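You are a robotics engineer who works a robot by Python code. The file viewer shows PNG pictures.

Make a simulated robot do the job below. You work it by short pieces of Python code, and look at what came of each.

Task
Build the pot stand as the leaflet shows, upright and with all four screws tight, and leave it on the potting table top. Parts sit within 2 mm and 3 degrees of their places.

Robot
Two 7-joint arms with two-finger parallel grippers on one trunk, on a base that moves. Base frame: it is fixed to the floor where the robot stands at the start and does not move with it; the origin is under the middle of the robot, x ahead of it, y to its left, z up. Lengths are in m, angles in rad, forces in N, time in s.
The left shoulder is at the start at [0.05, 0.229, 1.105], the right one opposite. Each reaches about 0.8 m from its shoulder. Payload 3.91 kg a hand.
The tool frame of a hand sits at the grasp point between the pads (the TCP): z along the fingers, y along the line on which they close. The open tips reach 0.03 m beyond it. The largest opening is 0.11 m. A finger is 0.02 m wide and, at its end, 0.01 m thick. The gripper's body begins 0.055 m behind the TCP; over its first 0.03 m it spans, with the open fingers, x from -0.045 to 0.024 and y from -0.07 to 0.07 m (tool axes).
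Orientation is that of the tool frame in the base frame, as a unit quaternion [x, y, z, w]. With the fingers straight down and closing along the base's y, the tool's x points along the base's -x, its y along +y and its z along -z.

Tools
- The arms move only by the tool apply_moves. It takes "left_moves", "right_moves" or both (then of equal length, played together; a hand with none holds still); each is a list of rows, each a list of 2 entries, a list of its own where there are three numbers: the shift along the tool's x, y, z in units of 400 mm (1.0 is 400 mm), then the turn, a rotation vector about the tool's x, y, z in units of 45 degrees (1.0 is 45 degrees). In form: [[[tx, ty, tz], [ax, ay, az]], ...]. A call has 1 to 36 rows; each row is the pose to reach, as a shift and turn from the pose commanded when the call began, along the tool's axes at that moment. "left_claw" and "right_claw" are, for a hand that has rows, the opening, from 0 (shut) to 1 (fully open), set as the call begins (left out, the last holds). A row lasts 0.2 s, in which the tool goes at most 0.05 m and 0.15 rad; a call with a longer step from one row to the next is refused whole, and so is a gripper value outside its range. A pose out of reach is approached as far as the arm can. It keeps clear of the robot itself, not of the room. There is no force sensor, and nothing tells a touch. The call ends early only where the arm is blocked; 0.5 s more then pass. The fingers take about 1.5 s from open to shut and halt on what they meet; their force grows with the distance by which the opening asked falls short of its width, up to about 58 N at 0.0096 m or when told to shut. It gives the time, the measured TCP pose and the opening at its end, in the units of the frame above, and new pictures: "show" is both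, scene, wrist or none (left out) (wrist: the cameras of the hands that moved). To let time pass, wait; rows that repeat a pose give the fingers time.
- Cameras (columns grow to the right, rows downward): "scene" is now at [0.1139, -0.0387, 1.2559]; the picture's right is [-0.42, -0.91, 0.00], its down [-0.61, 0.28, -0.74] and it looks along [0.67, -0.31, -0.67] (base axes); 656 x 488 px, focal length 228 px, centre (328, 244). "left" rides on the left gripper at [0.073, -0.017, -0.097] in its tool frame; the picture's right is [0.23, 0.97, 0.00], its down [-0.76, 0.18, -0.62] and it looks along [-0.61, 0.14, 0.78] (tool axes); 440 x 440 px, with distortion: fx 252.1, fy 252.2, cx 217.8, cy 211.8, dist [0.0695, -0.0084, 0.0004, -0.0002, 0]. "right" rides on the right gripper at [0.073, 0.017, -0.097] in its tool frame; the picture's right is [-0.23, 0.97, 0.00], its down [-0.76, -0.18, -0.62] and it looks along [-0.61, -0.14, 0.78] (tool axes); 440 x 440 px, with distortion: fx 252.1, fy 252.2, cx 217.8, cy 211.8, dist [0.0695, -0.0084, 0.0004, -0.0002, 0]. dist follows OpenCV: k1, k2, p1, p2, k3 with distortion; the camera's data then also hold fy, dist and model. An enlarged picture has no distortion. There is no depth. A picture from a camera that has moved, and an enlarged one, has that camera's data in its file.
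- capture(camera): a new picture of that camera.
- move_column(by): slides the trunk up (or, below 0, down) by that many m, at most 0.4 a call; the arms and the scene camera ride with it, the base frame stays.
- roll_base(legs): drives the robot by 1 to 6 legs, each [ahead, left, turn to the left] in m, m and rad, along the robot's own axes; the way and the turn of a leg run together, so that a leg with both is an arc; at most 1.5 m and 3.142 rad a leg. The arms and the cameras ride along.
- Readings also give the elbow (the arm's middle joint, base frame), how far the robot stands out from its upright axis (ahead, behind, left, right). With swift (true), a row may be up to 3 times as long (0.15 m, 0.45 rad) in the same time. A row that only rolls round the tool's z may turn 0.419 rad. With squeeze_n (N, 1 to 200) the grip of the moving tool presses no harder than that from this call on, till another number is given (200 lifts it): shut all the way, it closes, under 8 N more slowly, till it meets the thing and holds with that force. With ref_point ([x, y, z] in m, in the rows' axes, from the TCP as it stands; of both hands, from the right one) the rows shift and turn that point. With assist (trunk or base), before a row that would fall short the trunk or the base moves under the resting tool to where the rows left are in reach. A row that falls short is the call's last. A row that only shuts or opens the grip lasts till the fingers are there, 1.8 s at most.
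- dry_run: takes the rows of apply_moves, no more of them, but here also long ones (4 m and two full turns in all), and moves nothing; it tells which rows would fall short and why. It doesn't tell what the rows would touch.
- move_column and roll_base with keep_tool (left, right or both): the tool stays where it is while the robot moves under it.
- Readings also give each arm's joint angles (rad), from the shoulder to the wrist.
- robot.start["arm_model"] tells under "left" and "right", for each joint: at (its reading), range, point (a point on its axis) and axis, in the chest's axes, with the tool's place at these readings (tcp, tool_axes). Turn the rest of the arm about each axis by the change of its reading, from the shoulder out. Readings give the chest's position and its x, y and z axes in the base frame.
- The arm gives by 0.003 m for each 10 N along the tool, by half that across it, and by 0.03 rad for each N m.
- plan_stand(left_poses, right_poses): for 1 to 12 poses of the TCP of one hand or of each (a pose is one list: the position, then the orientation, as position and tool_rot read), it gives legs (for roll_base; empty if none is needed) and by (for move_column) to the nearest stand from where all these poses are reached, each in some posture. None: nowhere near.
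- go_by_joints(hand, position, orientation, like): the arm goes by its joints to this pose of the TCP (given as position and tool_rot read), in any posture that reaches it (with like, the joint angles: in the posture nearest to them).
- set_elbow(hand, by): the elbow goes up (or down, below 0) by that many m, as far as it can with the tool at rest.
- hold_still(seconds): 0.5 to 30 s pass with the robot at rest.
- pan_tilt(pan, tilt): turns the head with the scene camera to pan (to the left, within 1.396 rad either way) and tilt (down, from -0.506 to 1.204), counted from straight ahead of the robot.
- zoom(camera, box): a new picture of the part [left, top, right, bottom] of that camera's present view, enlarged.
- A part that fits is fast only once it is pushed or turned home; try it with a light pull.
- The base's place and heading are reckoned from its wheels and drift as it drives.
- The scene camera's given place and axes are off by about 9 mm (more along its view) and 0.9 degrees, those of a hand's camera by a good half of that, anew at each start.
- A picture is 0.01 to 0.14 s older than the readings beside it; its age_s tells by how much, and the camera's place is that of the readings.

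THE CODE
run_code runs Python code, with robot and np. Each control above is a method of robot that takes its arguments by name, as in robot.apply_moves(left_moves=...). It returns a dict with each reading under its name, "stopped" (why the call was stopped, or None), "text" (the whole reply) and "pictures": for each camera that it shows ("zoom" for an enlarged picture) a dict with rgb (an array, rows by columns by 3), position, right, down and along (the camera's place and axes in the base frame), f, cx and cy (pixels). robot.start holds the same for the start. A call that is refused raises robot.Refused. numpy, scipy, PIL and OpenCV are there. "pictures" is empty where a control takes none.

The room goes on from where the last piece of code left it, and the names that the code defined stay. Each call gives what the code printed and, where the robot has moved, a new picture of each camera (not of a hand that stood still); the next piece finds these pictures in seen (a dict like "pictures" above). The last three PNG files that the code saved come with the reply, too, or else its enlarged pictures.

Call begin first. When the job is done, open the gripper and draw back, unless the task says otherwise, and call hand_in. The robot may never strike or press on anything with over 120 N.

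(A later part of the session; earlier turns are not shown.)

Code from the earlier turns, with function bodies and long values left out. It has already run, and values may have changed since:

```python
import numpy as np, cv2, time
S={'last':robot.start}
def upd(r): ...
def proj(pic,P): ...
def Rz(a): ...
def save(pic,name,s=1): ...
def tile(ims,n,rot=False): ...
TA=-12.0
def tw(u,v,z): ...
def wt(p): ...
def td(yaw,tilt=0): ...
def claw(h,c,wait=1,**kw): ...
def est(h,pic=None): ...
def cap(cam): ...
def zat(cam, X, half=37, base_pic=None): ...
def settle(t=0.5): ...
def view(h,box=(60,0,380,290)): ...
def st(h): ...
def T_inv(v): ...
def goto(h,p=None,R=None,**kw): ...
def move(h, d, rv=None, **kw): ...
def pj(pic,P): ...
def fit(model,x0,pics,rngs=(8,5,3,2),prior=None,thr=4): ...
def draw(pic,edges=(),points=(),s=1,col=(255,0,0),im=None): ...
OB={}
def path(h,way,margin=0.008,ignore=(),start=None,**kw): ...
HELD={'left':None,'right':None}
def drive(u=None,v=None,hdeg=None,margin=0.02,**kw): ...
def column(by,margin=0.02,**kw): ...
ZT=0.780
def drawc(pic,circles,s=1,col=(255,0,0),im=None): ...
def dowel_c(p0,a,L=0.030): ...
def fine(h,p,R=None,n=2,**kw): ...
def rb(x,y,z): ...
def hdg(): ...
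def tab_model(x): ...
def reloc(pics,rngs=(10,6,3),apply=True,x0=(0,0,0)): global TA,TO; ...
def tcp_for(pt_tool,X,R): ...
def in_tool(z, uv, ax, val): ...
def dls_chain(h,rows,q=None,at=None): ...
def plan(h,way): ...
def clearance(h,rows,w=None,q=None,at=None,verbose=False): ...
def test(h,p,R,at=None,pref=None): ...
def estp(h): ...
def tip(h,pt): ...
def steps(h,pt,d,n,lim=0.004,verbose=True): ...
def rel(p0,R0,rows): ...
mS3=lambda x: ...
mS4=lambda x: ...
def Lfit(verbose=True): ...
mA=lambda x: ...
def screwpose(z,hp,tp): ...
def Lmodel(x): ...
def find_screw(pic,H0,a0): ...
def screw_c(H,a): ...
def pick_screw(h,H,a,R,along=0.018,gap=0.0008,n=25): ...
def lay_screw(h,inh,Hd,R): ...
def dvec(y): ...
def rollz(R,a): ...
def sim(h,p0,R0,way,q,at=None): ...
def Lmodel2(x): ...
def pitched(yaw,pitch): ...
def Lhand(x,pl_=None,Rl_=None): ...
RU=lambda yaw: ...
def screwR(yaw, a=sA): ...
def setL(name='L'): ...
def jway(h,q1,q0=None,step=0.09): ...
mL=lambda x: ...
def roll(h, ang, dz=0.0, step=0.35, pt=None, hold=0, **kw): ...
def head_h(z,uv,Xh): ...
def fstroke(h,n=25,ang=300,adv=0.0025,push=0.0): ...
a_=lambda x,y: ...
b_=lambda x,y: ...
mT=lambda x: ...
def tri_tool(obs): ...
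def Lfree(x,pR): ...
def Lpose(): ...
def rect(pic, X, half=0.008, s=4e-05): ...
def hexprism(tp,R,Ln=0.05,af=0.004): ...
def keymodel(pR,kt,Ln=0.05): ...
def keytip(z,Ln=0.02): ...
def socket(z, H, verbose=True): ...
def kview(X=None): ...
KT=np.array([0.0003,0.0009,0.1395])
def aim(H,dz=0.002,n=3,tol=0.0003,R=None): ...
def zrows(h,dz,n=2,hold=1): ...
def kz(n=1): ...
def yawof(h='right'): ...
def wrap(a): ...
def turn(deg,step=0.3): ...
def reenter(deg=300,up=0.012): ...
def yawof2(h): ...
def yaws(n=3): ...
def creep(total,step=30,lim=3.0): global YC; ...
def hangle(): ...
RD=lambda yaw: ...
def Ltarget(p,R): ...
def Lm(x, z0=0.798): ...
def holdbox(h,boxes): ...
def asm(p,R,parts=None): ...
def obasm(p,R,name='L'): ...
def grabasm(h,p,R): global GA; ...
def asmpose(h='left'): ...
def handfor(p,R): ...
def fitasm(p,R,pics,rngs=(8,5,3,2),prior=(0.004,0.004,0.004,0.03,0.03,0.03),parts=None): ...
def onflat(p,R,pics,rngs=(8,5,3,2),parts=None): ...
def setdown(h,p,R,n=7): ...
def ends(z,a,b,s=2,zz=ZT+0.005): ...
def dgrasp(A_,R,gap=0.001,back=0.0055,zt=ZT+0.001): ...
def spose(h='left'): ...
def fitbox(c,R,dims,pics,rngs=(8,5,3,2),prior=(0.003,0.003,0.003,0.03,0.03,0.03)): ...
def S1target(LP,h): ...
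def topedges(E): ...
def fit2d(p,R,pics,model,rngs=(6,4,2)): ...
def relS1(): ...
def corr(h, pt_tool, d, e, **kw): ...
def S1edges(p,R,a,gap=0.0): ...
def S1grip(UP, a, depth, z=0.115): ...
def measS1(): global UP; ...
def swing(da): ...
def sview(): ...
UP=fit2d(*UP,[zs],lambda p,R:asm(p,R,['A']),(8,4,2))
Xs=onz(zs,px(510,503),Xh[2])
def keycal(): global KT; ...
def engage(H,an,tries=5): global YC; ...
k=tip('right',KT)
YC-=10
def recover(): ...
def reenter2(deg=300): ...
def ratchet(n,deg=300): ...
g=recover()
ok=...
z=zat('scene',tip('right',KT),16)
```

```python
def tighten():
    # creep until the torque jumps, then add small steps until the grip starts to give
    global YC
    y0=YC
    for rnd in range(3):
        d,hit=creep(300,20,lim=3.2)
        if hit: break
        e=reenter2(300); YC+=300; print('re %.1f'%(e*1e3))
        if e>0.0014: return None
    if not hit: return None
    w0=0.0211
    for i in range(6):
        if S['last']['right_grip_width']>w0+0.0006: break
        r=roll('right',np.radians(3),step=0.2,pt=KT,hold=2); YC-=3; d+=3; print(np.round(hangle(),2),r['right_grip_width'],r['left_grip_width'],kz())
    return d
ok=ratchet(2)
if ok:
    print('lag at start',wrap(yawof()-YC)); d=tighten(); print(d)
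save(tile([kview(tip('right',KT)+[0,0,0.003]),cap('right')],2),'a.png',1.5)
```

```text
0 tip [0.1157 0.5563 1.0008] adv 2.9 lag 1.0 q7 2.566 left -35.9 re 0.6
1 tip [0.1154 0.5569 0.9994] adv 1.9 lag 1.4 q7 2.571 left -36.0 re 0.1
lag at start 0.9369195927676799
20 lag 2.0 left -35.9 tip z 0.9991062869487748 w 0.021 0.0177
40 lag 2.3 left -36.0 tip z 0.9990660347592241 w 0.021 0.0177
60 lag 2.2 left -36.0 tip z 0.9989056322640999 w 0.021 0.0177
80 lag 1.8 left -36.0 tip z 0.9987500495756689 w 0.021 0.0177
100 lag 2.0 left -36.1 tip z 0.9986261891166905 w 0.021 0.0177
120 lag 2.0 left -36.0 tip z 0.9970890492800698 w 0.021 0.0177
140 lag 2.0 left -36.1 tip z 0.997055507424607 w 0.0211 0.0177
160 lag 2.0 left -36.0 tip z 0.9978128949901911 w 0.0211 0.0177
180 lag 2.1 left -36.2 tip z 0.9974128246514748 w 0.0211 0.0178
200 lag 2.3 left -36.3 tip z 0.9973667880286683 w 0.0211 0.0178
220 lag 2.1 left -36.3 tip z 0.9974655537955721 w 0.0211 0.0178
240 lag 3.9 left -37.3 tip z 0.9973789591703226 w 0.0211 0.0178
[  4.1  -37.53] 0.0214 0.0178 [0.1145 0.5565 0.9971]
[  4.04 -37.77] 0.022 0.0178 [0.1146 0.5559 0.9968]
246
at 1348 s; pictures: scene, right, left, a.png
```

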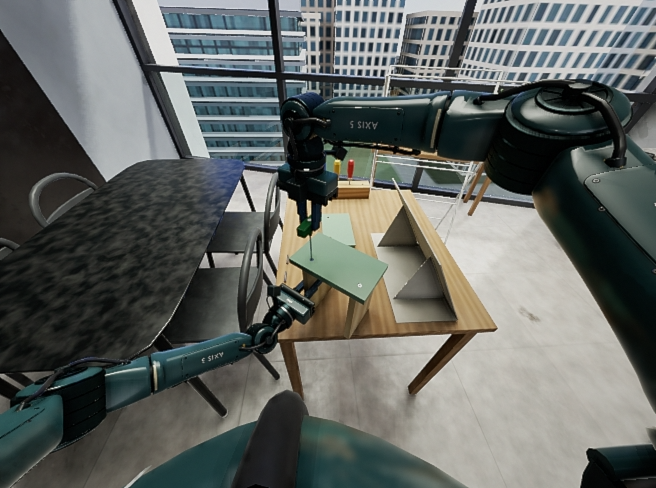

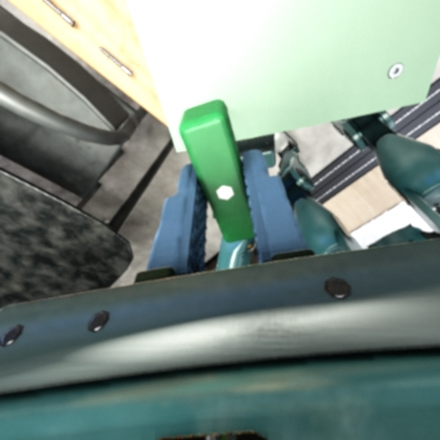

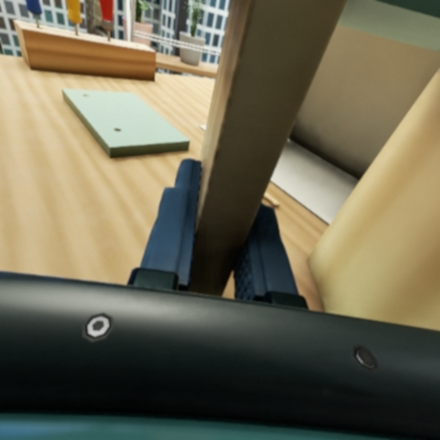

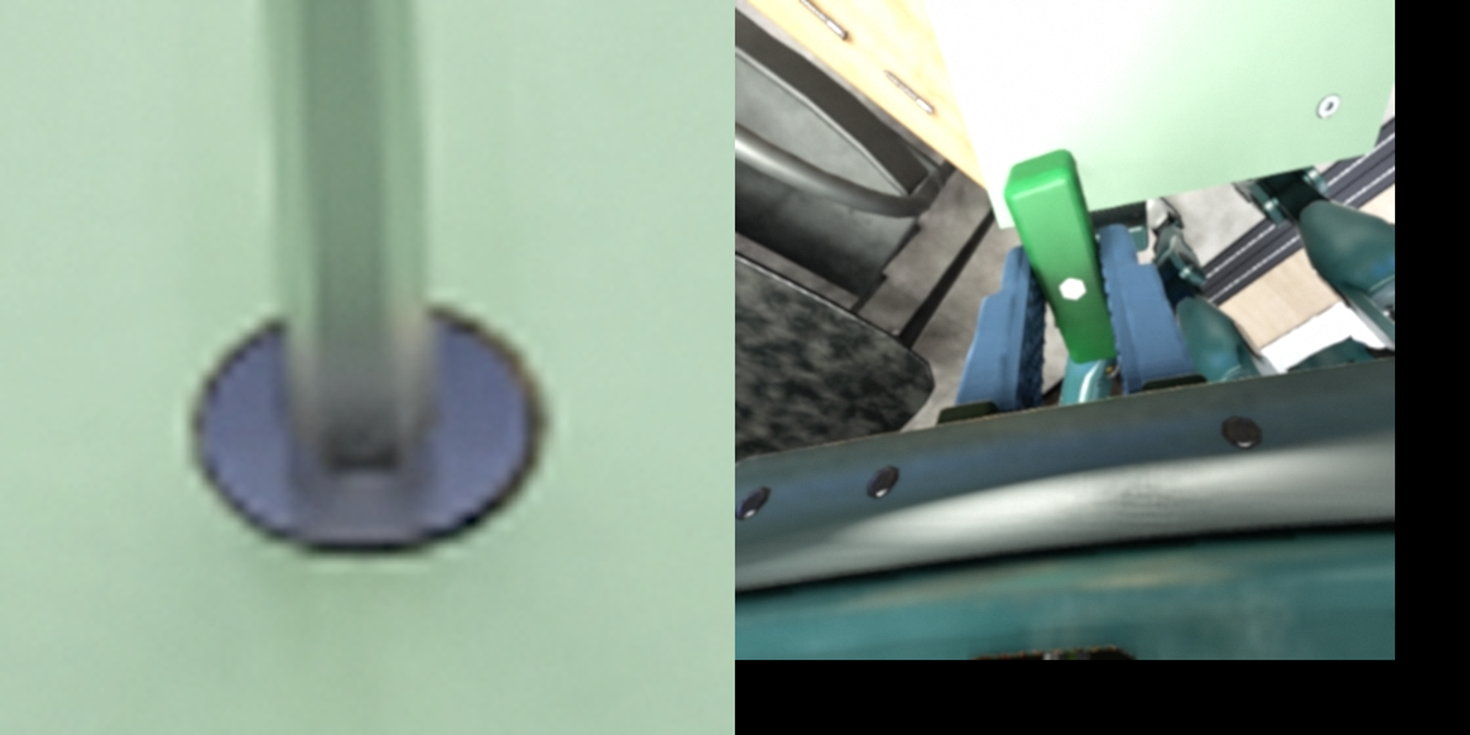

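```python
def keyout(d):
    global YC
    r=roll('right',-np.radians(10),step=0.1,pt=KT,hold=2); YC+=10; print(np.round(hangle(),2),r['right_grip_width'])
    zrows('right',-0.02,4); zrows('right',-0.04,2); roll('right',-np.radians(d-10),step=0.4,pt=KT,hold=1)
def parkR(): path('right',[(rb(0.42,-0.14,1.27),td(hdg()+20,0)),(rb(0.27,-0.33,1.27),td(hdg()-20,0))],vmax=0.04,quiet=True)
keyout(d); parkR()
zs=zat('scene',UP[0]+UP[1].apply([0.035,-0.07,0.07]),62); UP=fit2d(*UP,[zs],lambda p,R:asm(p,R,['A']),(12,6,3,2))
a=fit(lambda x:S1edges(*UP,x[0]),[0],[zs],rngs=(6,4,2))[0]; print('S1 angle',np.degrees(a)); save(draw(zs,asm(*UP),s=2),'a.png')
grabasm('left',*UP)
DP=(tw(0.025,0.525,ZT+0.0008),Rz(TA)); ph,Rh=handfor(DP[0]+[0,0,0.04],DP[1])
p0,R0=est('left'); P1=tw(0.10,0.52,0.99)
way=[(p0+[0,0,0.05],R0),(P1,RD(-10))]+[(P1,rollz(RD(-10),-a)) for a in (60,120,180)]+[(tw(0.05,0.42,0.96),RU(-3)),(ph,Rh)]
qs=sim('left',p0,R0,way,np.array(S['last']['left_joint angles'])); plan('left',way+[handfor(*DP)])
```

```text
[  1.07 -35.81] 0.0218
n 197 med px 0.16
fit2d [ 0.1 -0.7] 0.31
n 59 med px 0.8
S1 angle 0.46213707116445496
  start [ 0.6   0.4  -1.4   1.33 -1.57 -0.59 -0.76] end [ 0.2  -0.4  -1.02  0.82 -1.75 -1.12  1.85] margin 0.00 min|q6| 0.53 maxstep 0.16 err 0.032 {'leaflet': (0.044, 'held')}
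  end q [ 0.29 -0.4  -1.1   0.55 -1.7  -1.19  2.05] min margin 0.0 elb [-0.27  0.65  1.01]
left hand would fall short: row 19, 20 (row 19: the arm would meet the robot's body; short by 0.022 m and 0.017 rad; the last pose is in reach with the trunk moved by -0.15 m; with assist the robot looks for a place from which the rows are in reach) {'leaflet': (0.028, 'held')}
at 1359 s; pictures: scene, right, left, a.png
```

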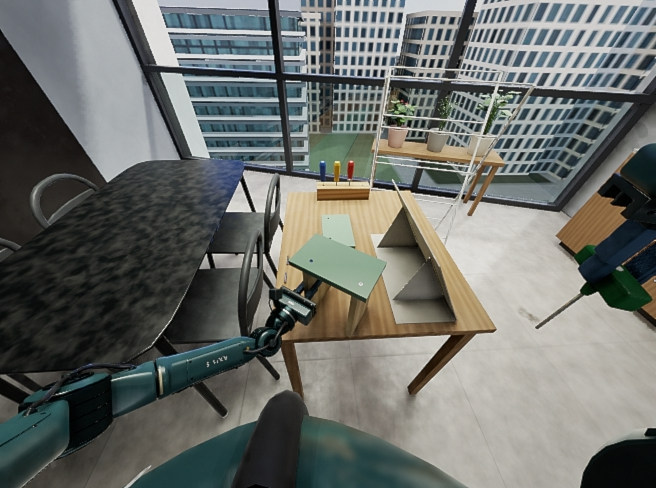

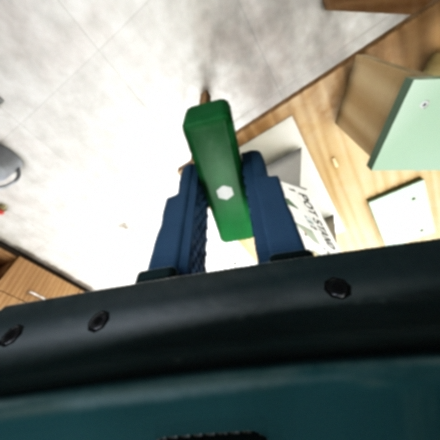

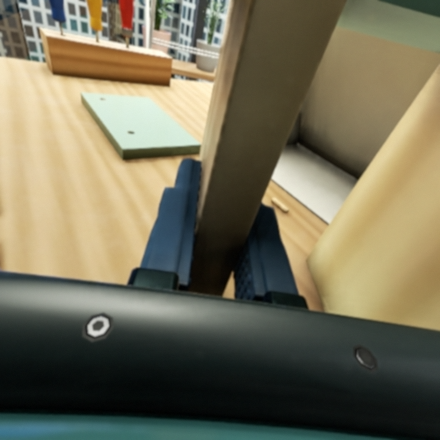

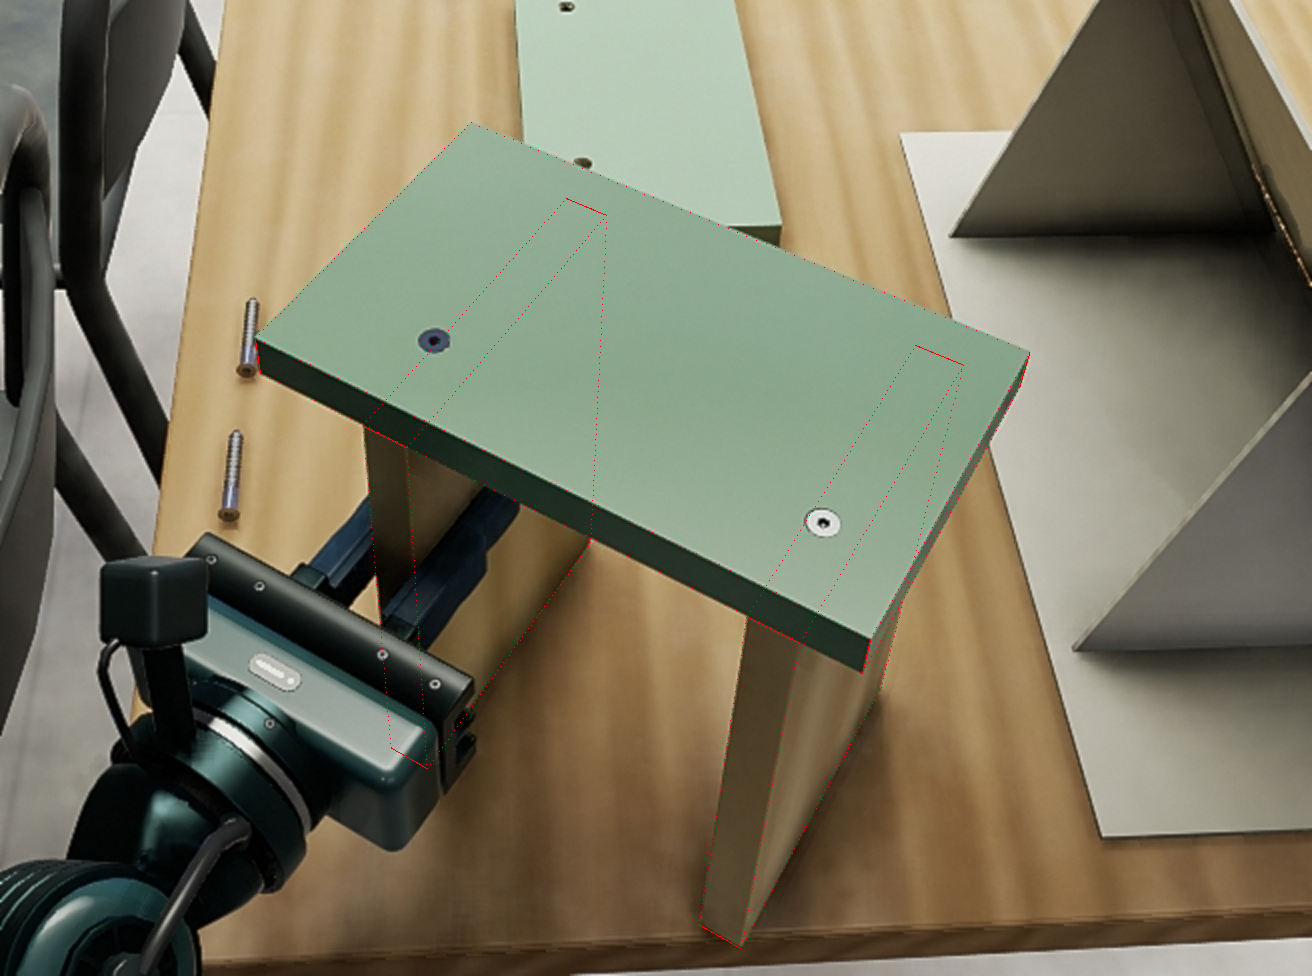

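```python
claw('left',0.22,2); p,R=est('left'); goto('left',p+R.apply([0,0,0.015]),vmax=0.008,hold=1,quiet=True); claw('left',0.0,2,squeeze_n=200); settle(0.5)
zs=zat('scene',UP[0]+UP[1].apply([0.035,-0.07,0.07]),62); UP=fit2d(*UP,[zs],lambda p,R:asm(p,R,['A']),(8,4,2)); grabasm('left',*UP); print(GA[0])
p0,R0=est('left')
way=[(p0+[0,0,0.05],R0),(P1,RD(-10))]+[(P1,rollz(RD(-10),-a)) for a in (60,120,180)]
plan('left',way); path('left',way,vmax=0.02,wmax=0.08,hold=1)
pa,Ra=asmpose(); zs=zat('scene',pa+Ra.apply([0.035,-0.07,0.11]),75); pa,Ra=fitasm(pa,Ra,[zs],rngs=(12,6,3,2)); grabasm('left',pa,Ra)
save(draw(zs,asm(pa,Ra),s=1.5),'a.png')
ph,Rh=handfor(*DP)
for at in [(-0.55,0.40,0,1.25),(-0.52,0.36,0,1.25),(-0.55,0.40,0,1.17)]: print(at,test('left',ph,Rh,at=at,pref=S['last']['left_joint angles']))
```

```text
n 197 med px 0.15
fit2d [-0.2  0.1] 0.09
[ 0.0961  0.1407 -0.0111]
  end q [ 0.14 -0.05 -0.76  1.56 -1.33 -0.61  1.35] min margin 0.35 elb [-0.3   0.76  0.97]
every row is in reach {}
left uvz [0.0985 0.5203 0.99  ] z [ 0.985 -0.174 -0.002] y [0.174 0.985 0.004] w 0.0176 q [ 0.19  0.   -0.83  1.58 -1.26 -0.68  1.35] elb [-0.29  0.78  0.97]
n 335 med px 0.2
fit [ 0.7 -0.6  2.1] [-0.1  -0.39  0.14]
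(-0.55, 0.4, 0, 1.25) (array([ 0.46, -0.1 , -0.94,  0.91, -1.5 , -0.84,  1.95]), 'err 0.000', 'm 0.30', {'leaflet': (0.028, 'held'), 'table': (0.049, 'hand')})
(-0.52, 0.36, 0, 1.25) (array([ 0.31,  0.03, -0.87,  1.17, -1.5 , -0.8 ,  1.85]), 'err 0.000', 'm 0.43', {'leaflet': (0.028, 'held'), 'table': (0.049, 'hand')})
(-0.55, 0.4, 0, 1.17) (array([ 0.38, -0.08, -0.79,  1.26, -1.32, -0.77,  1.53]), 'err 0.000', 'm 0.32', {'leaflet': (0.028, 'held'), 'table': (0.049, 'hand')})
at 1374 s; pictures: scene, left, a.png
```

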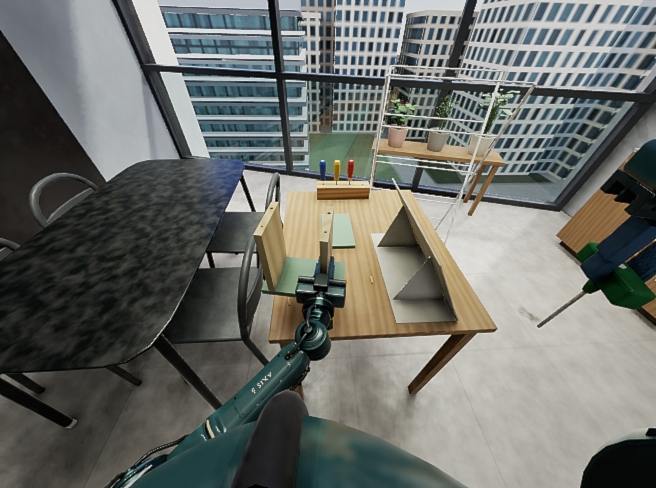

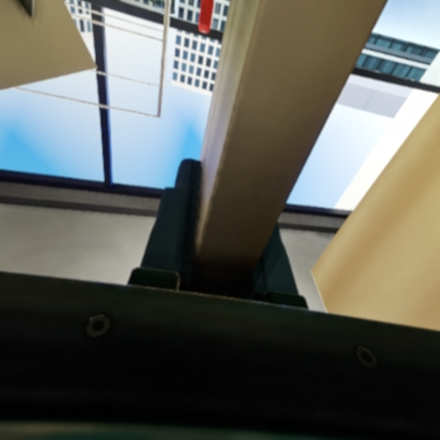

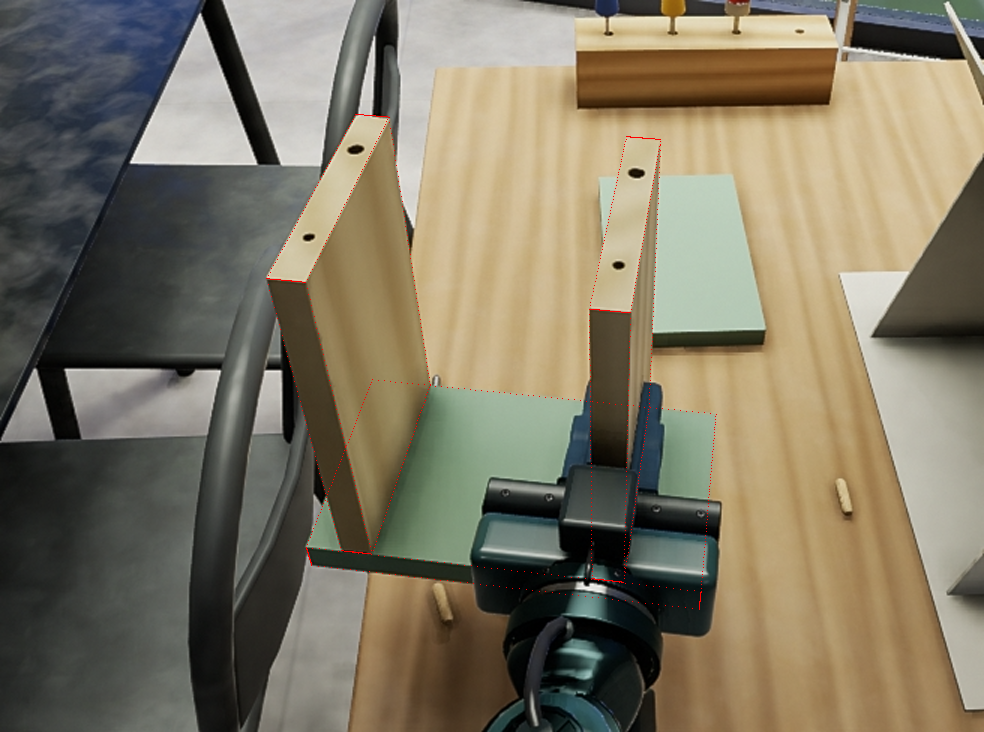

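```python
r=drive(-0.52,0.38,keep_tool='left'); st('left')
upd(robot.pan_tilt(pan=0.1,tilt=0.72))
ims=reloc([zat('scene',tw(0.25,0.30,ZT),95)],rngs=(16,10,6,3)); save(ims[0],'b.png',1.5)
DP=(tw(0.025,0.53,ZT+0.0008),Rz(TA)); ph,Rh=handfor(DP[0]+[0,0,0.04],DP[1])
way=[(tw(0.05,0.42,0.96),RU(-3)),(ph,Rh)]; plan('left',way+[handfor(*DP)]); path('left',way,vmax=0.02,wmax=0.06,hold=1)
pa,Ra=asmpose(); zs=zat('scene',pa+Ra.apply([0.035,-0.07,0.11]),62); pa,Ra=fitasm(pa,Ra,[zs]); grabasm('left',pa,Ra); save(draw(zs,asm(pa,Ra),s=1.5),'a.png')
```

```text
base [-0.5219  0.3736  0.    ] -0.31 None
left uvz [0.0982 0.5177 0.9899] z [ 0.984 -0.176 -0.002] y [0.176 0.984 0.003] w 0.0176 q [ 0.34  0.34 -0.59  1.5  -1.03 -0.36  1.48] elb [-0.35  0.69  1.  ]
n 162 med px 0.21
table shift [-0.005  -0.0024 -0.0001]
  end q [ 0.28 -0.04 -0.81  1.06 -1.66 -0.79  1.96] min margin 0.36 elb [-0.36  0.58  0.98]
every row is in reach {'leaflet': (0.033, 'held'), 'table': (0.049, 'hand')}
clear {'leaflet': (0.048, 'held')}
left uvz [0.0361 0.3907 0.914 ] z [ 1.    -0.001 -0.014] y [0.001 1.    0.002] w 0.0176 q [ 0.23 -0.03 -0.74  1.25 -1.56 -0.73  1.74] elb [-0.38  0.58  0.97]
n 318 med px 0.22
fit [ 0.2 -0.3  0.8] [-0.04  0.11 -0.02]
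at 1383 s; pictures: scene, right, left, b.png, a.png
```

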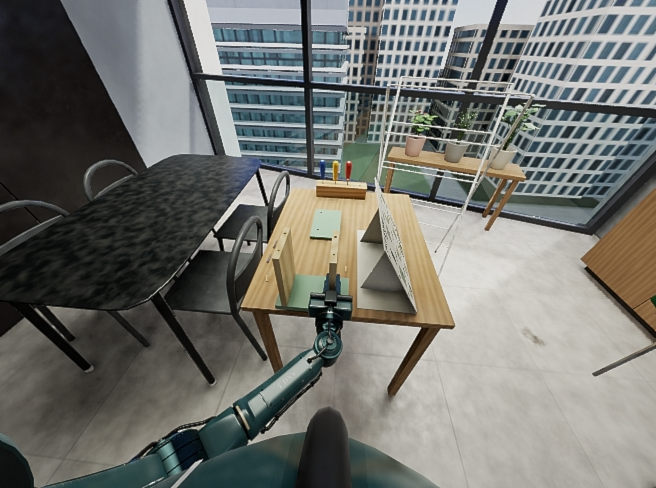

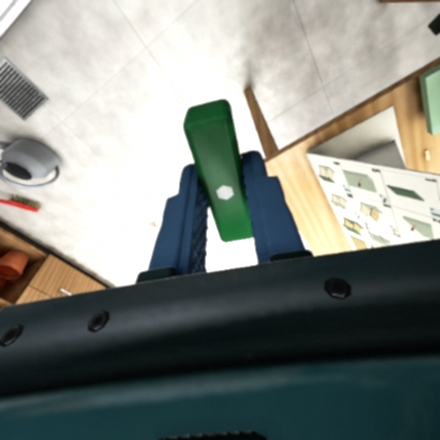

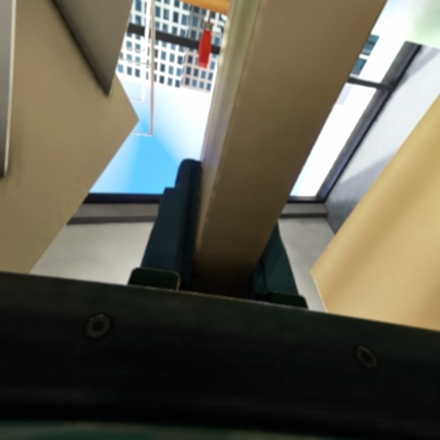

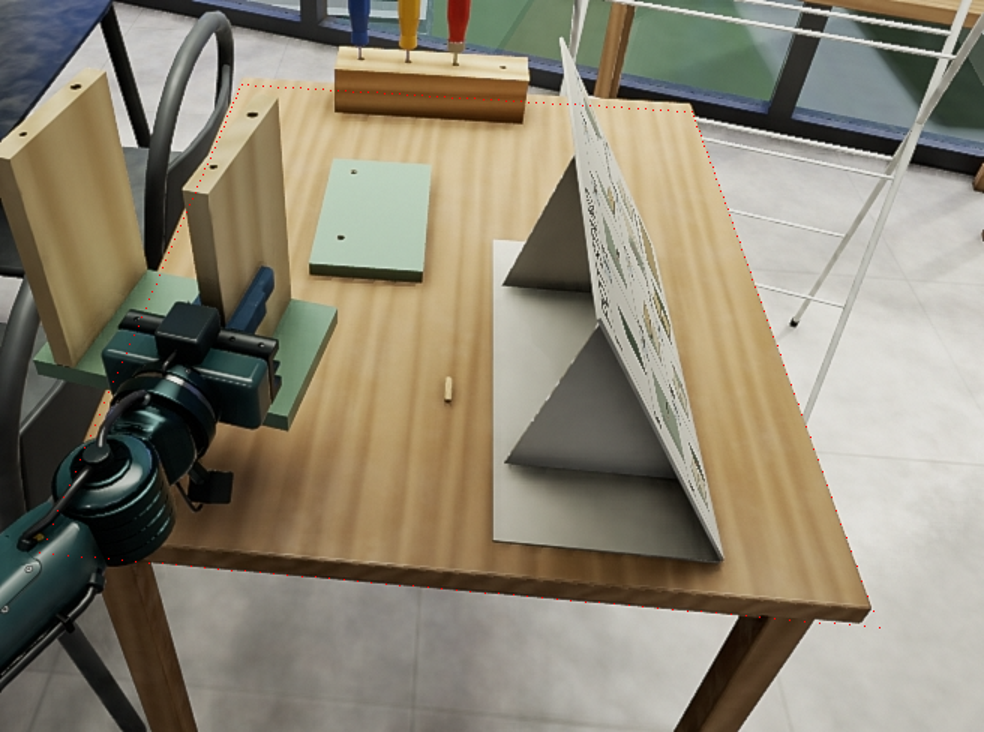

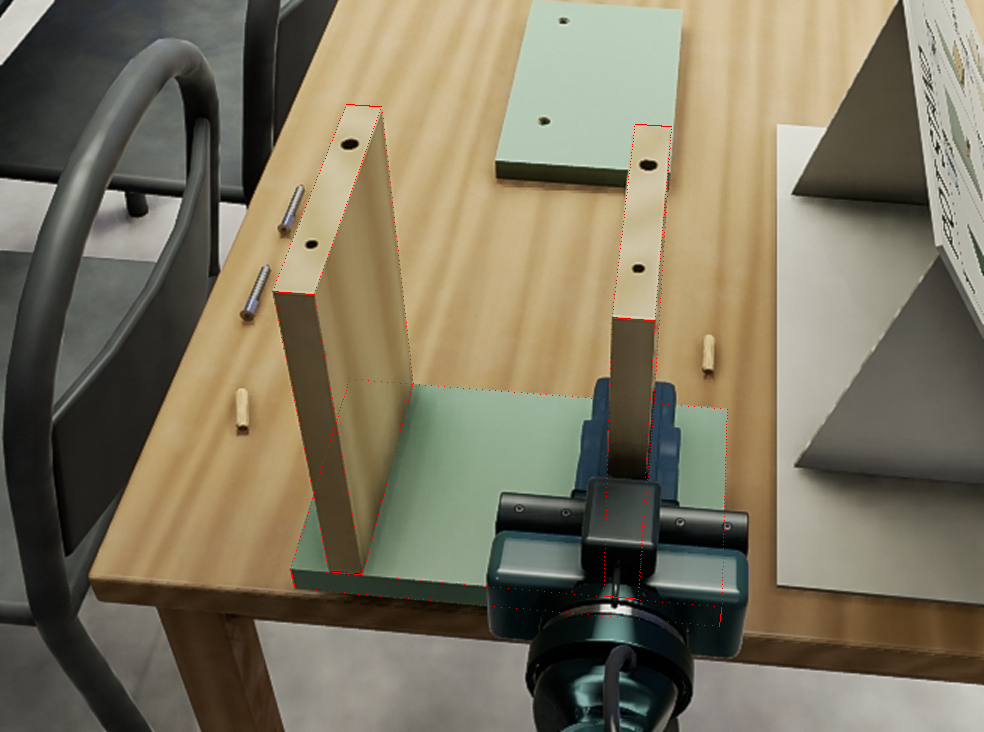

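```python
dev=setdown('left',*DP)
if dev[2]>0.0015:
    move('left',[0,0,0.002],quiet=True,hold=1); pa,Ra=asmpose()
    claw('left',0.2,2); claw('left',0.4,2); HELD['left']=np.zeros((0,4)); obasm(pa,Ra)
    p,R=est('left'); goto('left',p-R.apply([0,0,0.09])+[0,0,0.02],ignore=('L',),vmax=0.025,quiet=True)
    path('left',[(tw(-0.05,0.50,1.05),RU(-5)),(tw(-0.03,0.66,1.10),td(10,30))],vmax=0.04)
    zs=zat('scene',pa+Ra.apply([0.035,-0.07,0.11]),62); DP=fit2d(np.r_[pa[:2],0.7808],DP[1],[zs],lambda p,R:asm(p,R)); obasm(*DP); print(wt(DP[0]))
for at in [(-0.31,0.33,-30,1.22),(-0.33,0.40,-25,1.22)]:
    print(at)
    for nm,E,yw in (('d3',tw(0.222,0.345,0.784),180),('d2',tw(0.144,0.635,0.784),197.6)):
        for tl in (30,45):
            for R,pref in ((td(yw,tl),[1.3,0.5,-1.7,0.9,1.6,-1.7,-2.4]),(td(yw+180,-tl),[1.3,0.5,-1.7,0.9,1.6,-1.7,0.6])):
                print('  ',nm,tl,test('left',dgrasp(E,R),R,at=at,pref=pref))
```

```text
left uvz [0.0364 0.39   0.878 ] z [ 1.    0.   -0.01] y [-0.     1.     0.008] w 0.0176 q [ 0.28 -0.04 -0.81  1.08 -1.66 -0.79  1.94] elb [-0.36  0.58  0.98]
0 [0.037  0.3892 0.8768] dev mm [ 0.  -0.6  0.8]
1 [0.037  0.3893 0.8752] dev mm [ 0.1 -0.4  1.2]
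2 [0.0375 0.3897 0.8745] dev mm [ 0.6 -0.1  2.6]
clear {'L': (0.017, 'finger')}
left uvz [-0.0323  0.6598  1.1016] z [ 0.497  0.083 -0.864] y [-0.17   0.985 -0.003] w 0.0433 q [ 0.6   0.71 -0.35  2.1   0.65 -1.88  0.75] elb [-0.31  0.8   1.09]
n 355 med px 0.21
fit2d [ 0.4 -0.1] -0.1
[0.0259 0.5302 0.7808]
(-0.31, 0.33, -30, 1.22)
   d3 30 (array([ 1.11,  0.68, -1.57,  1.02,  1.81, -1.49, -2.35]), 'err 0.000', 'm 0.52', {'leaflet': (0.008, 'finger'), 'L': (0.04, 'arm')})
   d3 30 (array([ 1.11,  0.68, -1.58,  1.02,  1.82, -1.49,  0.79]), 'err 0.000', 'm 0.52', {'leaflet': (0.008, 'finger'), 'L': (0.041, 'arm')})
   d3 45 (array([ 1.09,  0.38, -1.56,  0.37,  1.93, -1.79, -2.68]), 'err 0.000', 'm 0.21', {'leaflet': (0.008, 'finger'), 'L': (0.031, 'arm'), 'table': (0.023, 'hand')})
   d3 45 (array([ 1.09,  0.38, -1.57,  0.37,  1.94, -1.79,  0.46]), 'err 0.000', 'm 0.21', {'leaflet': (0.008, 'finger'), 'L': (0.031, 'arm'), 'table': (0.043, 'hand')})
   d2 30 (array([ 1.05,  1.46, -1.84,  1.44,  2.02, -1.2 , -2.57]), 'err 0.000', 'm 0.44', {'chair': (0.027, 'hand'), 'L': (0.042, 'finger')})
   d2 30 (array([ 1.05,  1.46, -1.84,  1.44,  2.02, -1.2 ,  0.58]), 'err 0.000', 'm 0.73', {'chair': (0.028, 'hand'), 'L': (0.042, 'finger')})
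   d2 45 (array([ 0.88,  1.28, -1.68,  1.09,  2.18, -1.51, -2.75]), 'err 0.000', 'm 0.26', {'chair': (0.019, 'hand'), 'L': (0.044, 'finger'), 'table': (0.025, 'hand')})
   d2 45 (array([ 0.92,  1.28, -1.73,  1.09,  2.19, -1.5 ,  0.39]), 'err 0.000', 'm 0.51', {'chair': (0.016, 'hand'), 'L': (0.044, 'finger'), 'table': (0.043, 'hand')})
(-0.33, 0.4, -25, 1.22)
   d3 30 (array([ 1.16,  0.1 , -1.54,  0.22,  1.76, -1.62, -2.62]), 'err 0.000', 'm 0.18', {'leaflet': (0.008, 'finger'), 'L': (0.022, 'arm')})
   d3 30 (array([ 1.16,  0.1 , -1.54,  0.22,  1.77, -1.62,  0.52]), 'err 0.000', 'm 0.18', {'leaflet': (0.008, 'finger'), 'L': (0.022, 'arm')})
   d3 45 (array([ 1.15,  0.07, -1.54,  0.1 ,  1.88, -1.83, -2.69]), 'err 0.056', 'm 0.07', {'leaflet': (0.008, 'finger'), 'L': (0.028, 'arm'), 'table': (0.023, 'hand')})
   d3 45 (array([ 1.15,  0.07, -1.54,  0.1 ,  1.89, -1.83,  0.45]), 'err 0.056', 'm 0.07', {'leaflet': (0.008, 'finger'), 'L': (-0.041, 'arm'), 'table': (0.043, 'hand')})
   d2 30 (array([ 1.05,  1.21, -1.69,  1.39,  1.92, -1.29, -2.38]), 'err 0.000', 'm 0.63', {'chair': (0.027, 'hand'), 'L': (0.042, 'finger')})
   d2 30 (array([ 1.06,  1.21, -1.7 ,  1.39,  1.93, -1.29,  0.77]), 'err 0.000', 'm 0.72', {'chair': (0.028, 'hand'), 'L': (0.042, 'finger')})
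   d2 45 (array([ 0.96,  1.04, -1.59,  1.03,  2.08, -1.58, -2.57]), 'err 0.000', 'm 0.42', {'chair': (0.019, 'hand'), 'L': (0.044, 'finger'), 'table': (0.025, 'hand')})
   d2 45 (array([ 0.97,  1.04, -1.61,  1.03,  2.09, -1.58,  0.57]), 'err 0.000', 'm 0.43', {'chair': (0.016, 'hand'), 'L': (0.044, 'finger'), 'table': (0.043, 'hand')})
at 1395 s; pictures: scene, left, 2844_zoom.png
```

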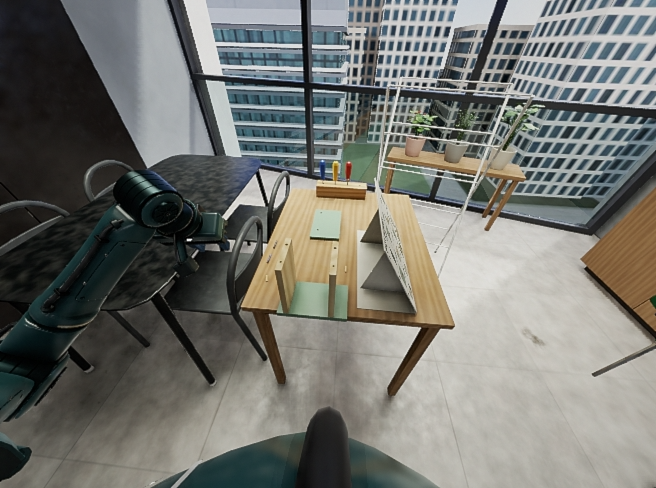

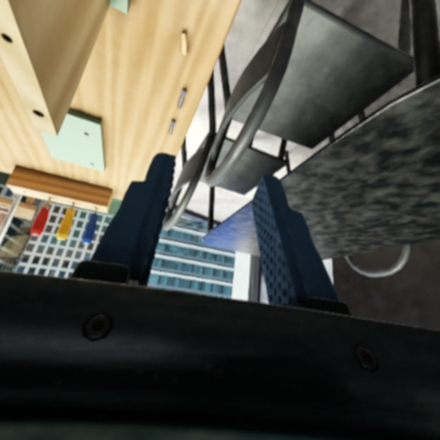

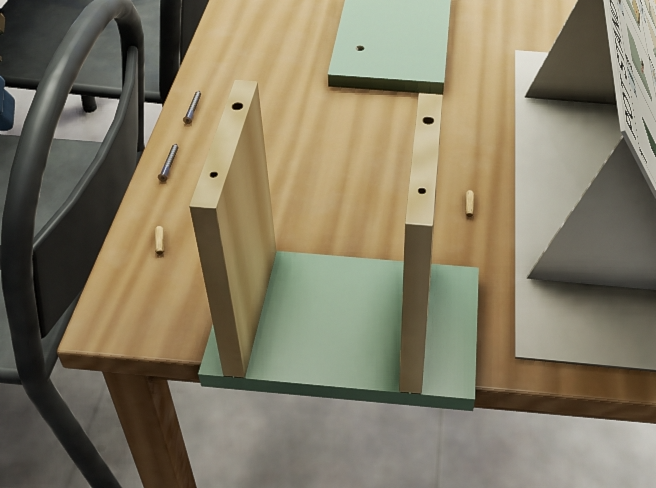

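```python
goto('left',tw(-0.08,0.74,1.13),td(25,0),vmax=0.04,quiet=True)
upd(robot.set_elbow(hand='left',by=0.2)); st('left')
r=drive(-0.40,0.33); r=drive(hdeg=-30); r=drive(-0.315,0.33)
column(1.22-S['last']['chest position'][2])
upd(robot.pan_tilt(pan=0.6,tilt=0.85))
ims=reloc([zat('scene',tw(0.25,0.30,ZT),120)],rngs=(16,10,6,3)); save(ims[0],'b.png',1.5); st('left'); st('right')
```

```text
left uvz [-0.0785  0.7398  1.1301] z [-0.002  0.003 -1.   ] y [-0.426  0.905  0.004] w 0.0433 q [ 1.28  1.18 -1.05  1.81  1.52 -1.84  1.04] elb [-0.33  0.89  1.24]
base [-0.3975  0.3312  0.    ] -0.65 None
base [-0.3947  0.3352  0.    ] -29.41 None
base [-0.3152  0.3273  0.    ] -29.07 None
chest 1.218 None {}
n 164 med px 0.28
table shift [0.0094 0.0017 0.0047]
left uvz [0.2299 0.4347 1.0799] z [-0.     0.004 -1.   ] y [0.065 0.998 0.004] w 0.0433 q [ 1.3   1.19 -1.07  1.81  1.53 -1.84  1.04] elb [0.08 0.68 1.19]
right uvz [-0.2517 -0.0891  1.2186] z [ 0.007 -0.    -1.   ] y [0.759 0.652 0.005] w 0.0207 q [ 2.5   1.42 -1.79  2.23 -1.    2.01 -1.86] elb [-0.51 -0.18  1.27]
at 1407 s; pictures: scene, right, left, b.png
```

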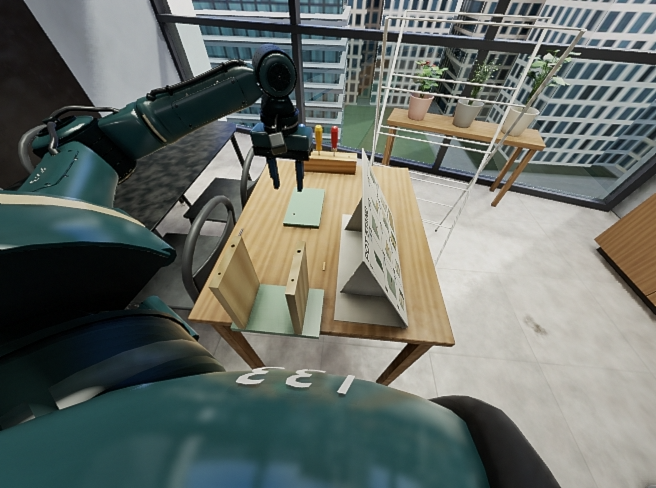

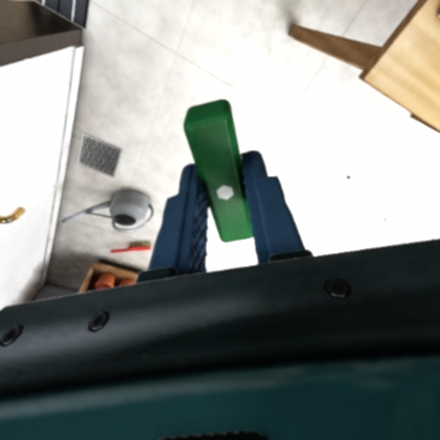

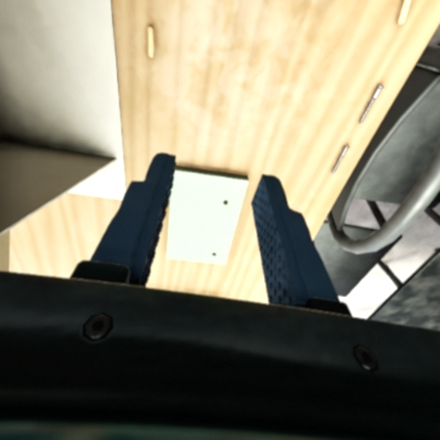

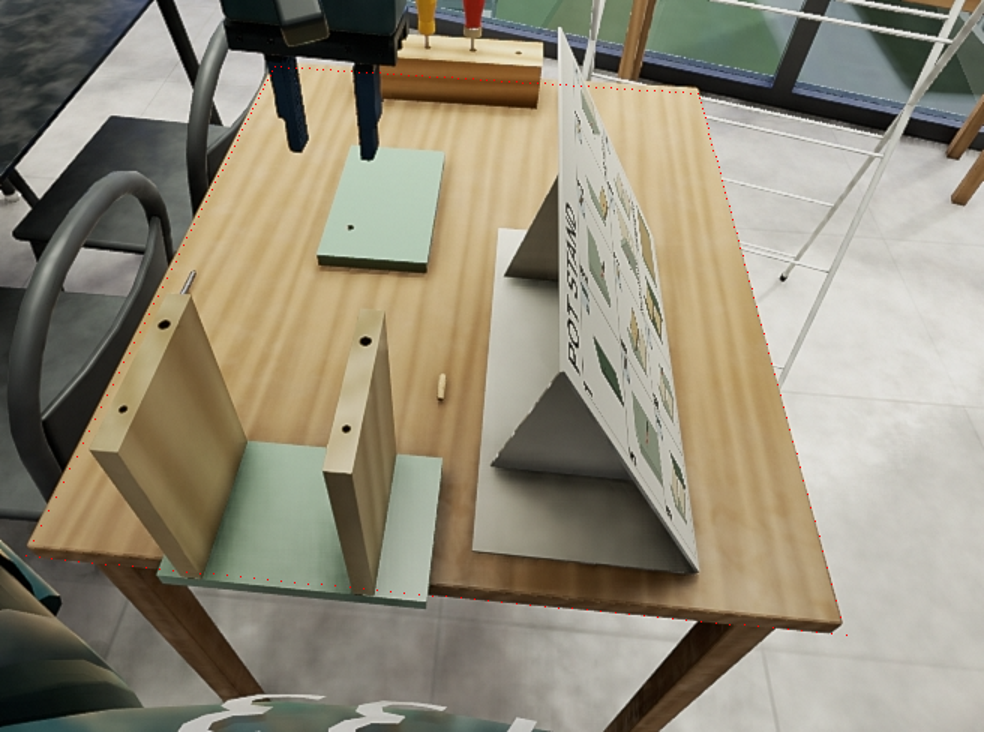

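```python
zs=zat('scene',DP[0]+DP[1].apply([0.035,-0.07,0.11]),85); DP=fit2d(tw(0.022,0.53,0.7808),Rz(TA),[zs],lambda p,R:asm(p,R),(16,8,4,2)); obasm(*DP); print(wt(DP[0]))
zD=zat('scene',tw(0.21,0.345,ZT),16); save(zD,'a.png',2)
zl=zat('scene',tw(0.25,0.25,0.92),100); P=OB['leaflet'].data; 
im=draw(zl,points=[],s=1.5)
for q in (pj(zl,np.array([tw(*p) for p in P[::3]]))+0.5)*1.5-0.5: cv2.circle(im,(int(q[0]),int(q[1])),0,(255,0,0),-1)
save(im,'b.png')
```

```text
n 375 med px 0.19
fit2d [-4.  0.] 0.02
[0.018  0.53   0.7808]
at 1407 s; pictures: a.png, b.png
```

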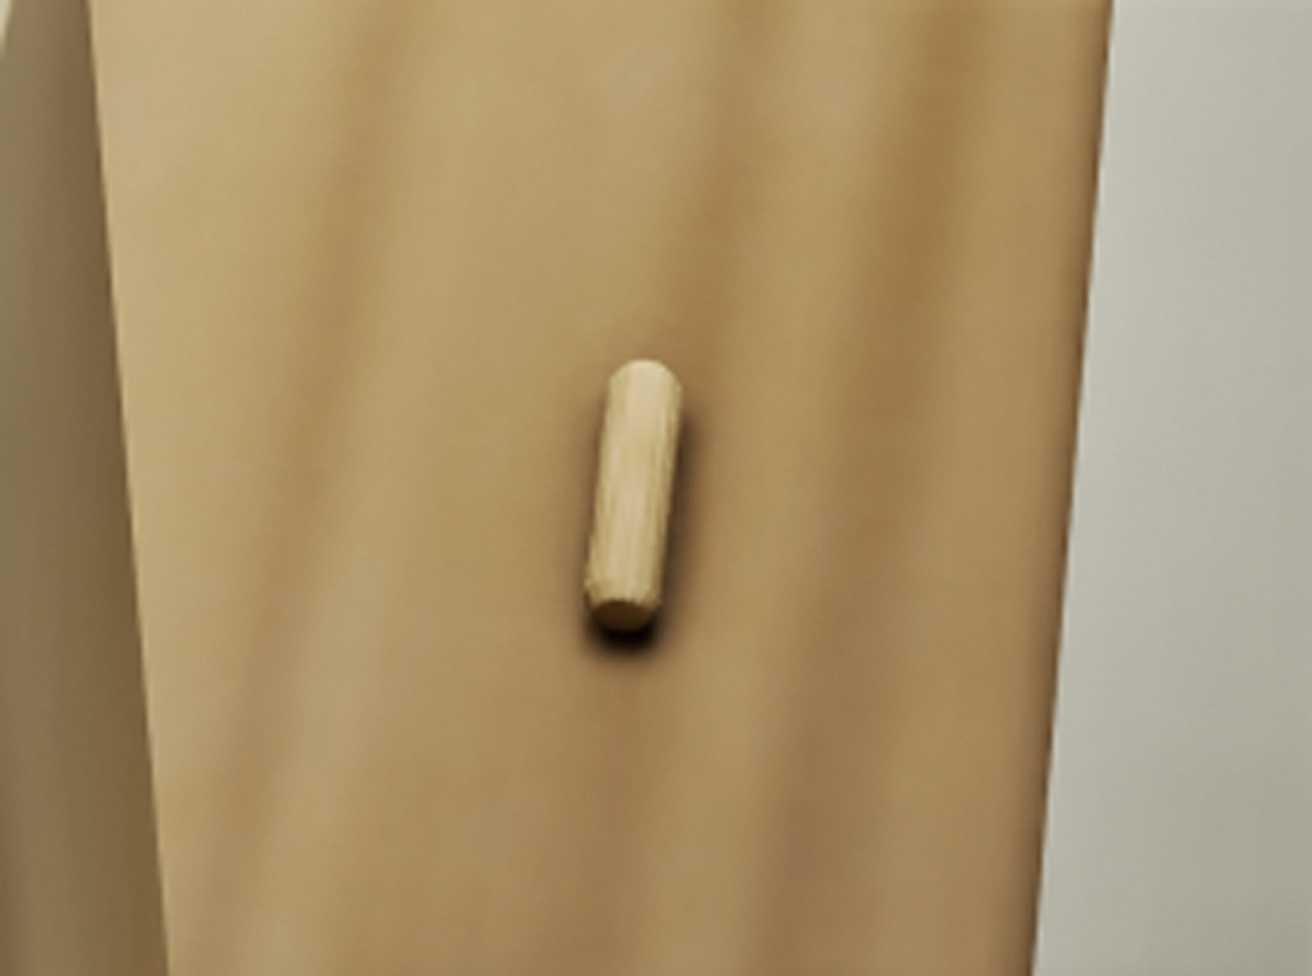

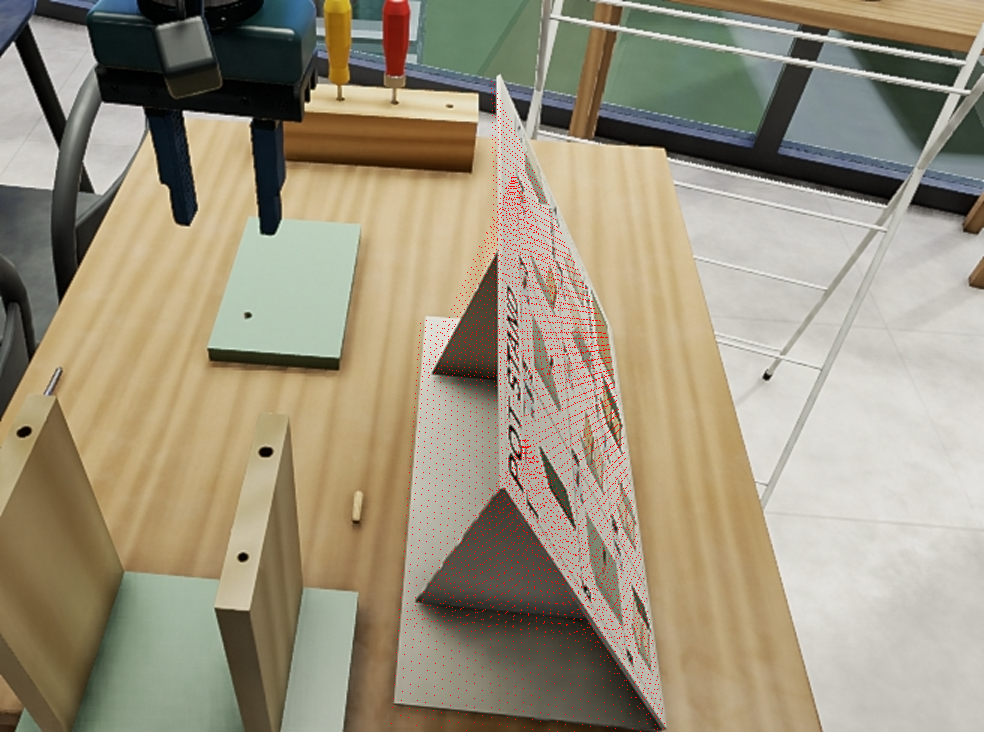

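```python
D3=ends(zD,(646,377),(622,614),zz=0.7845)
claw('left',0.17,2,squeeze_n=30)
Rp=td(D3[2],30); pp=dgrasp(D3[0],Rp,gap=0.0007,back=0.0035,zt=0.780)
p0,R0=est('left')
way=[(tw(0.24,0.47,1.08),td(-90,0)),(tw(0.24,0.45,1.07),td(D3[2],5)),(tw(0.25,0.40,0.95),Rp),(pp+[0,0,0.04],Rp)]
qs=sim('left',p0,R0,way+[(pp,Rp)],np.array(S['last']['left_joint angles'])); plan('left',way+[(pp,Rp)])
path('left',way,vmax=0.03,hold=1,margin=0.015)
z=view('left',(140,40,300,200)); a=(D3[1]-D3[0])/np.linalg.norm(D3[1]-D3[0]); save(drawc(z,dowel_c(D3[0],a),s=2),'a.png')
```

```text
[0.2225 0.3489 0.7845] [0.1928 0.3484 0.7845] len 0.0297 yaw -179.1
  start [ 1.3   1.19 -1.07  1.81  1.53 -1.84  1.04] end [ 0.99  0.62 -1.27  0.91  1.59 -1.63 -2.39] margin 0.13 min|q6| 1.63 maxstep 0.08 err 0.000 {'leaflet': (0.024, 'finger'), 'L': (0.011, 'arm'), 'table': (0.059, 'hand')}
  end q [ 0.99  0.62 -1.27  0.91  1.59 -1.63 -2.39] min margin 0.13 elb [0.11 0.54 1.08]
every row is in reach {'leaflet': (0.024, 'finger'), 'L': (0.011, 'arm'), 'table': (0.059, 'hand')}
clear {'leaflet': (0.034, 'hand'), 'L': (0.028, 'arm')}
left uvz [0.2257 0.3479 0.8511] z [-0.502 -0.002 -0.865] y [ 0.012 -1.    -0.005] w 0.0183 q [ 1.02  0.67 -1.23  1.01  1.6  -1.7  -2.32] elb [0.11 0.55 1.09]
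at 1416 s; pictures: scene, left, a.png
```

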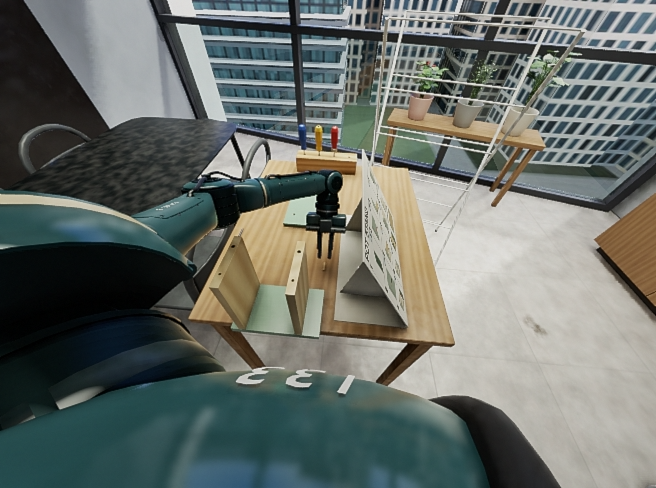

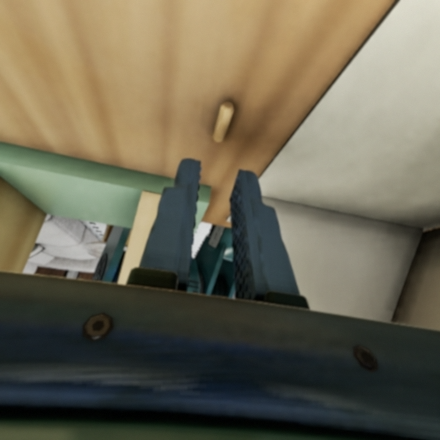

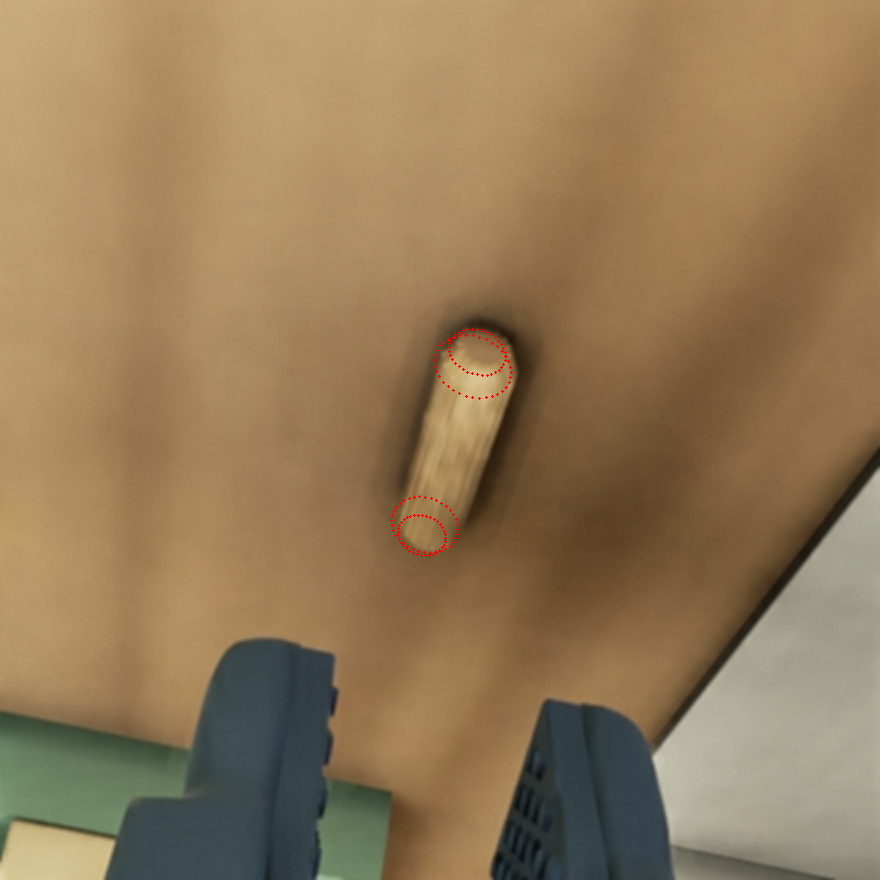

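```python
upd(robot.set_elbow(hand='left',by=0.09)); st('left')
D=ends(z,(481,351),(428,534),zz=0.7845); Rp=td(D[2],30); pp=dgrasp(D[0],Rp,gap=0.0007,back=0.0035,zt=0.780)
plan('left',[(pp,Rp)])
goto('left',pp+[0,0,0.012],Rp,vmax=0.015,quiet=True,hold=1,margin=0.015); fine('left',pp+[0,0,0.003],Rp); move('left',T_inv(pp-estp('left')[0]),quiet=True,hold=1); print(wt(pp),wt(estp('left')[0]))
z1=view('left',(160,100,280,220)); save(z1,'a.png',2)
```

```text
left uvz [0.226  0.3474 0.8518] z [-0.5   -0.004 -0.866] y [ 0.014 -1.    -0.003] w 0.0183 q [ 1.46  0.63 -2.15  1.03  2.25 -1.36 -2.44] elb [0.14 0.52 1.18]
[0.2228 0.3485 0.7845] [0.193  0.3477 0.7845] len 0.0298 yaw -178.4
  end q [ 1.36  0.58 -2.14  0.9   2.27 -1.33 -2.5 ] min margin 0.42 elb [0.13 0.51 1.15]
every row is in reach {'leaflet': (0.023, 'finger'), 'table': (0.059, 'hand')}
left uvz [0.2256 0.3489 0.8159] z [-0.5   -0.011 -0.866] y [ 0.028 -1.    -0.003] w 0.0183 q [ 1.35  0.61 -2.07  0.93  2.21 -1.36 -2.47] elb [0.14 0.52 1.15]
[0.2256 0.3486 0.8117] [0.2251 0.3487 0.8112]
at 1420 s; pictures: scene, left, a.png
```

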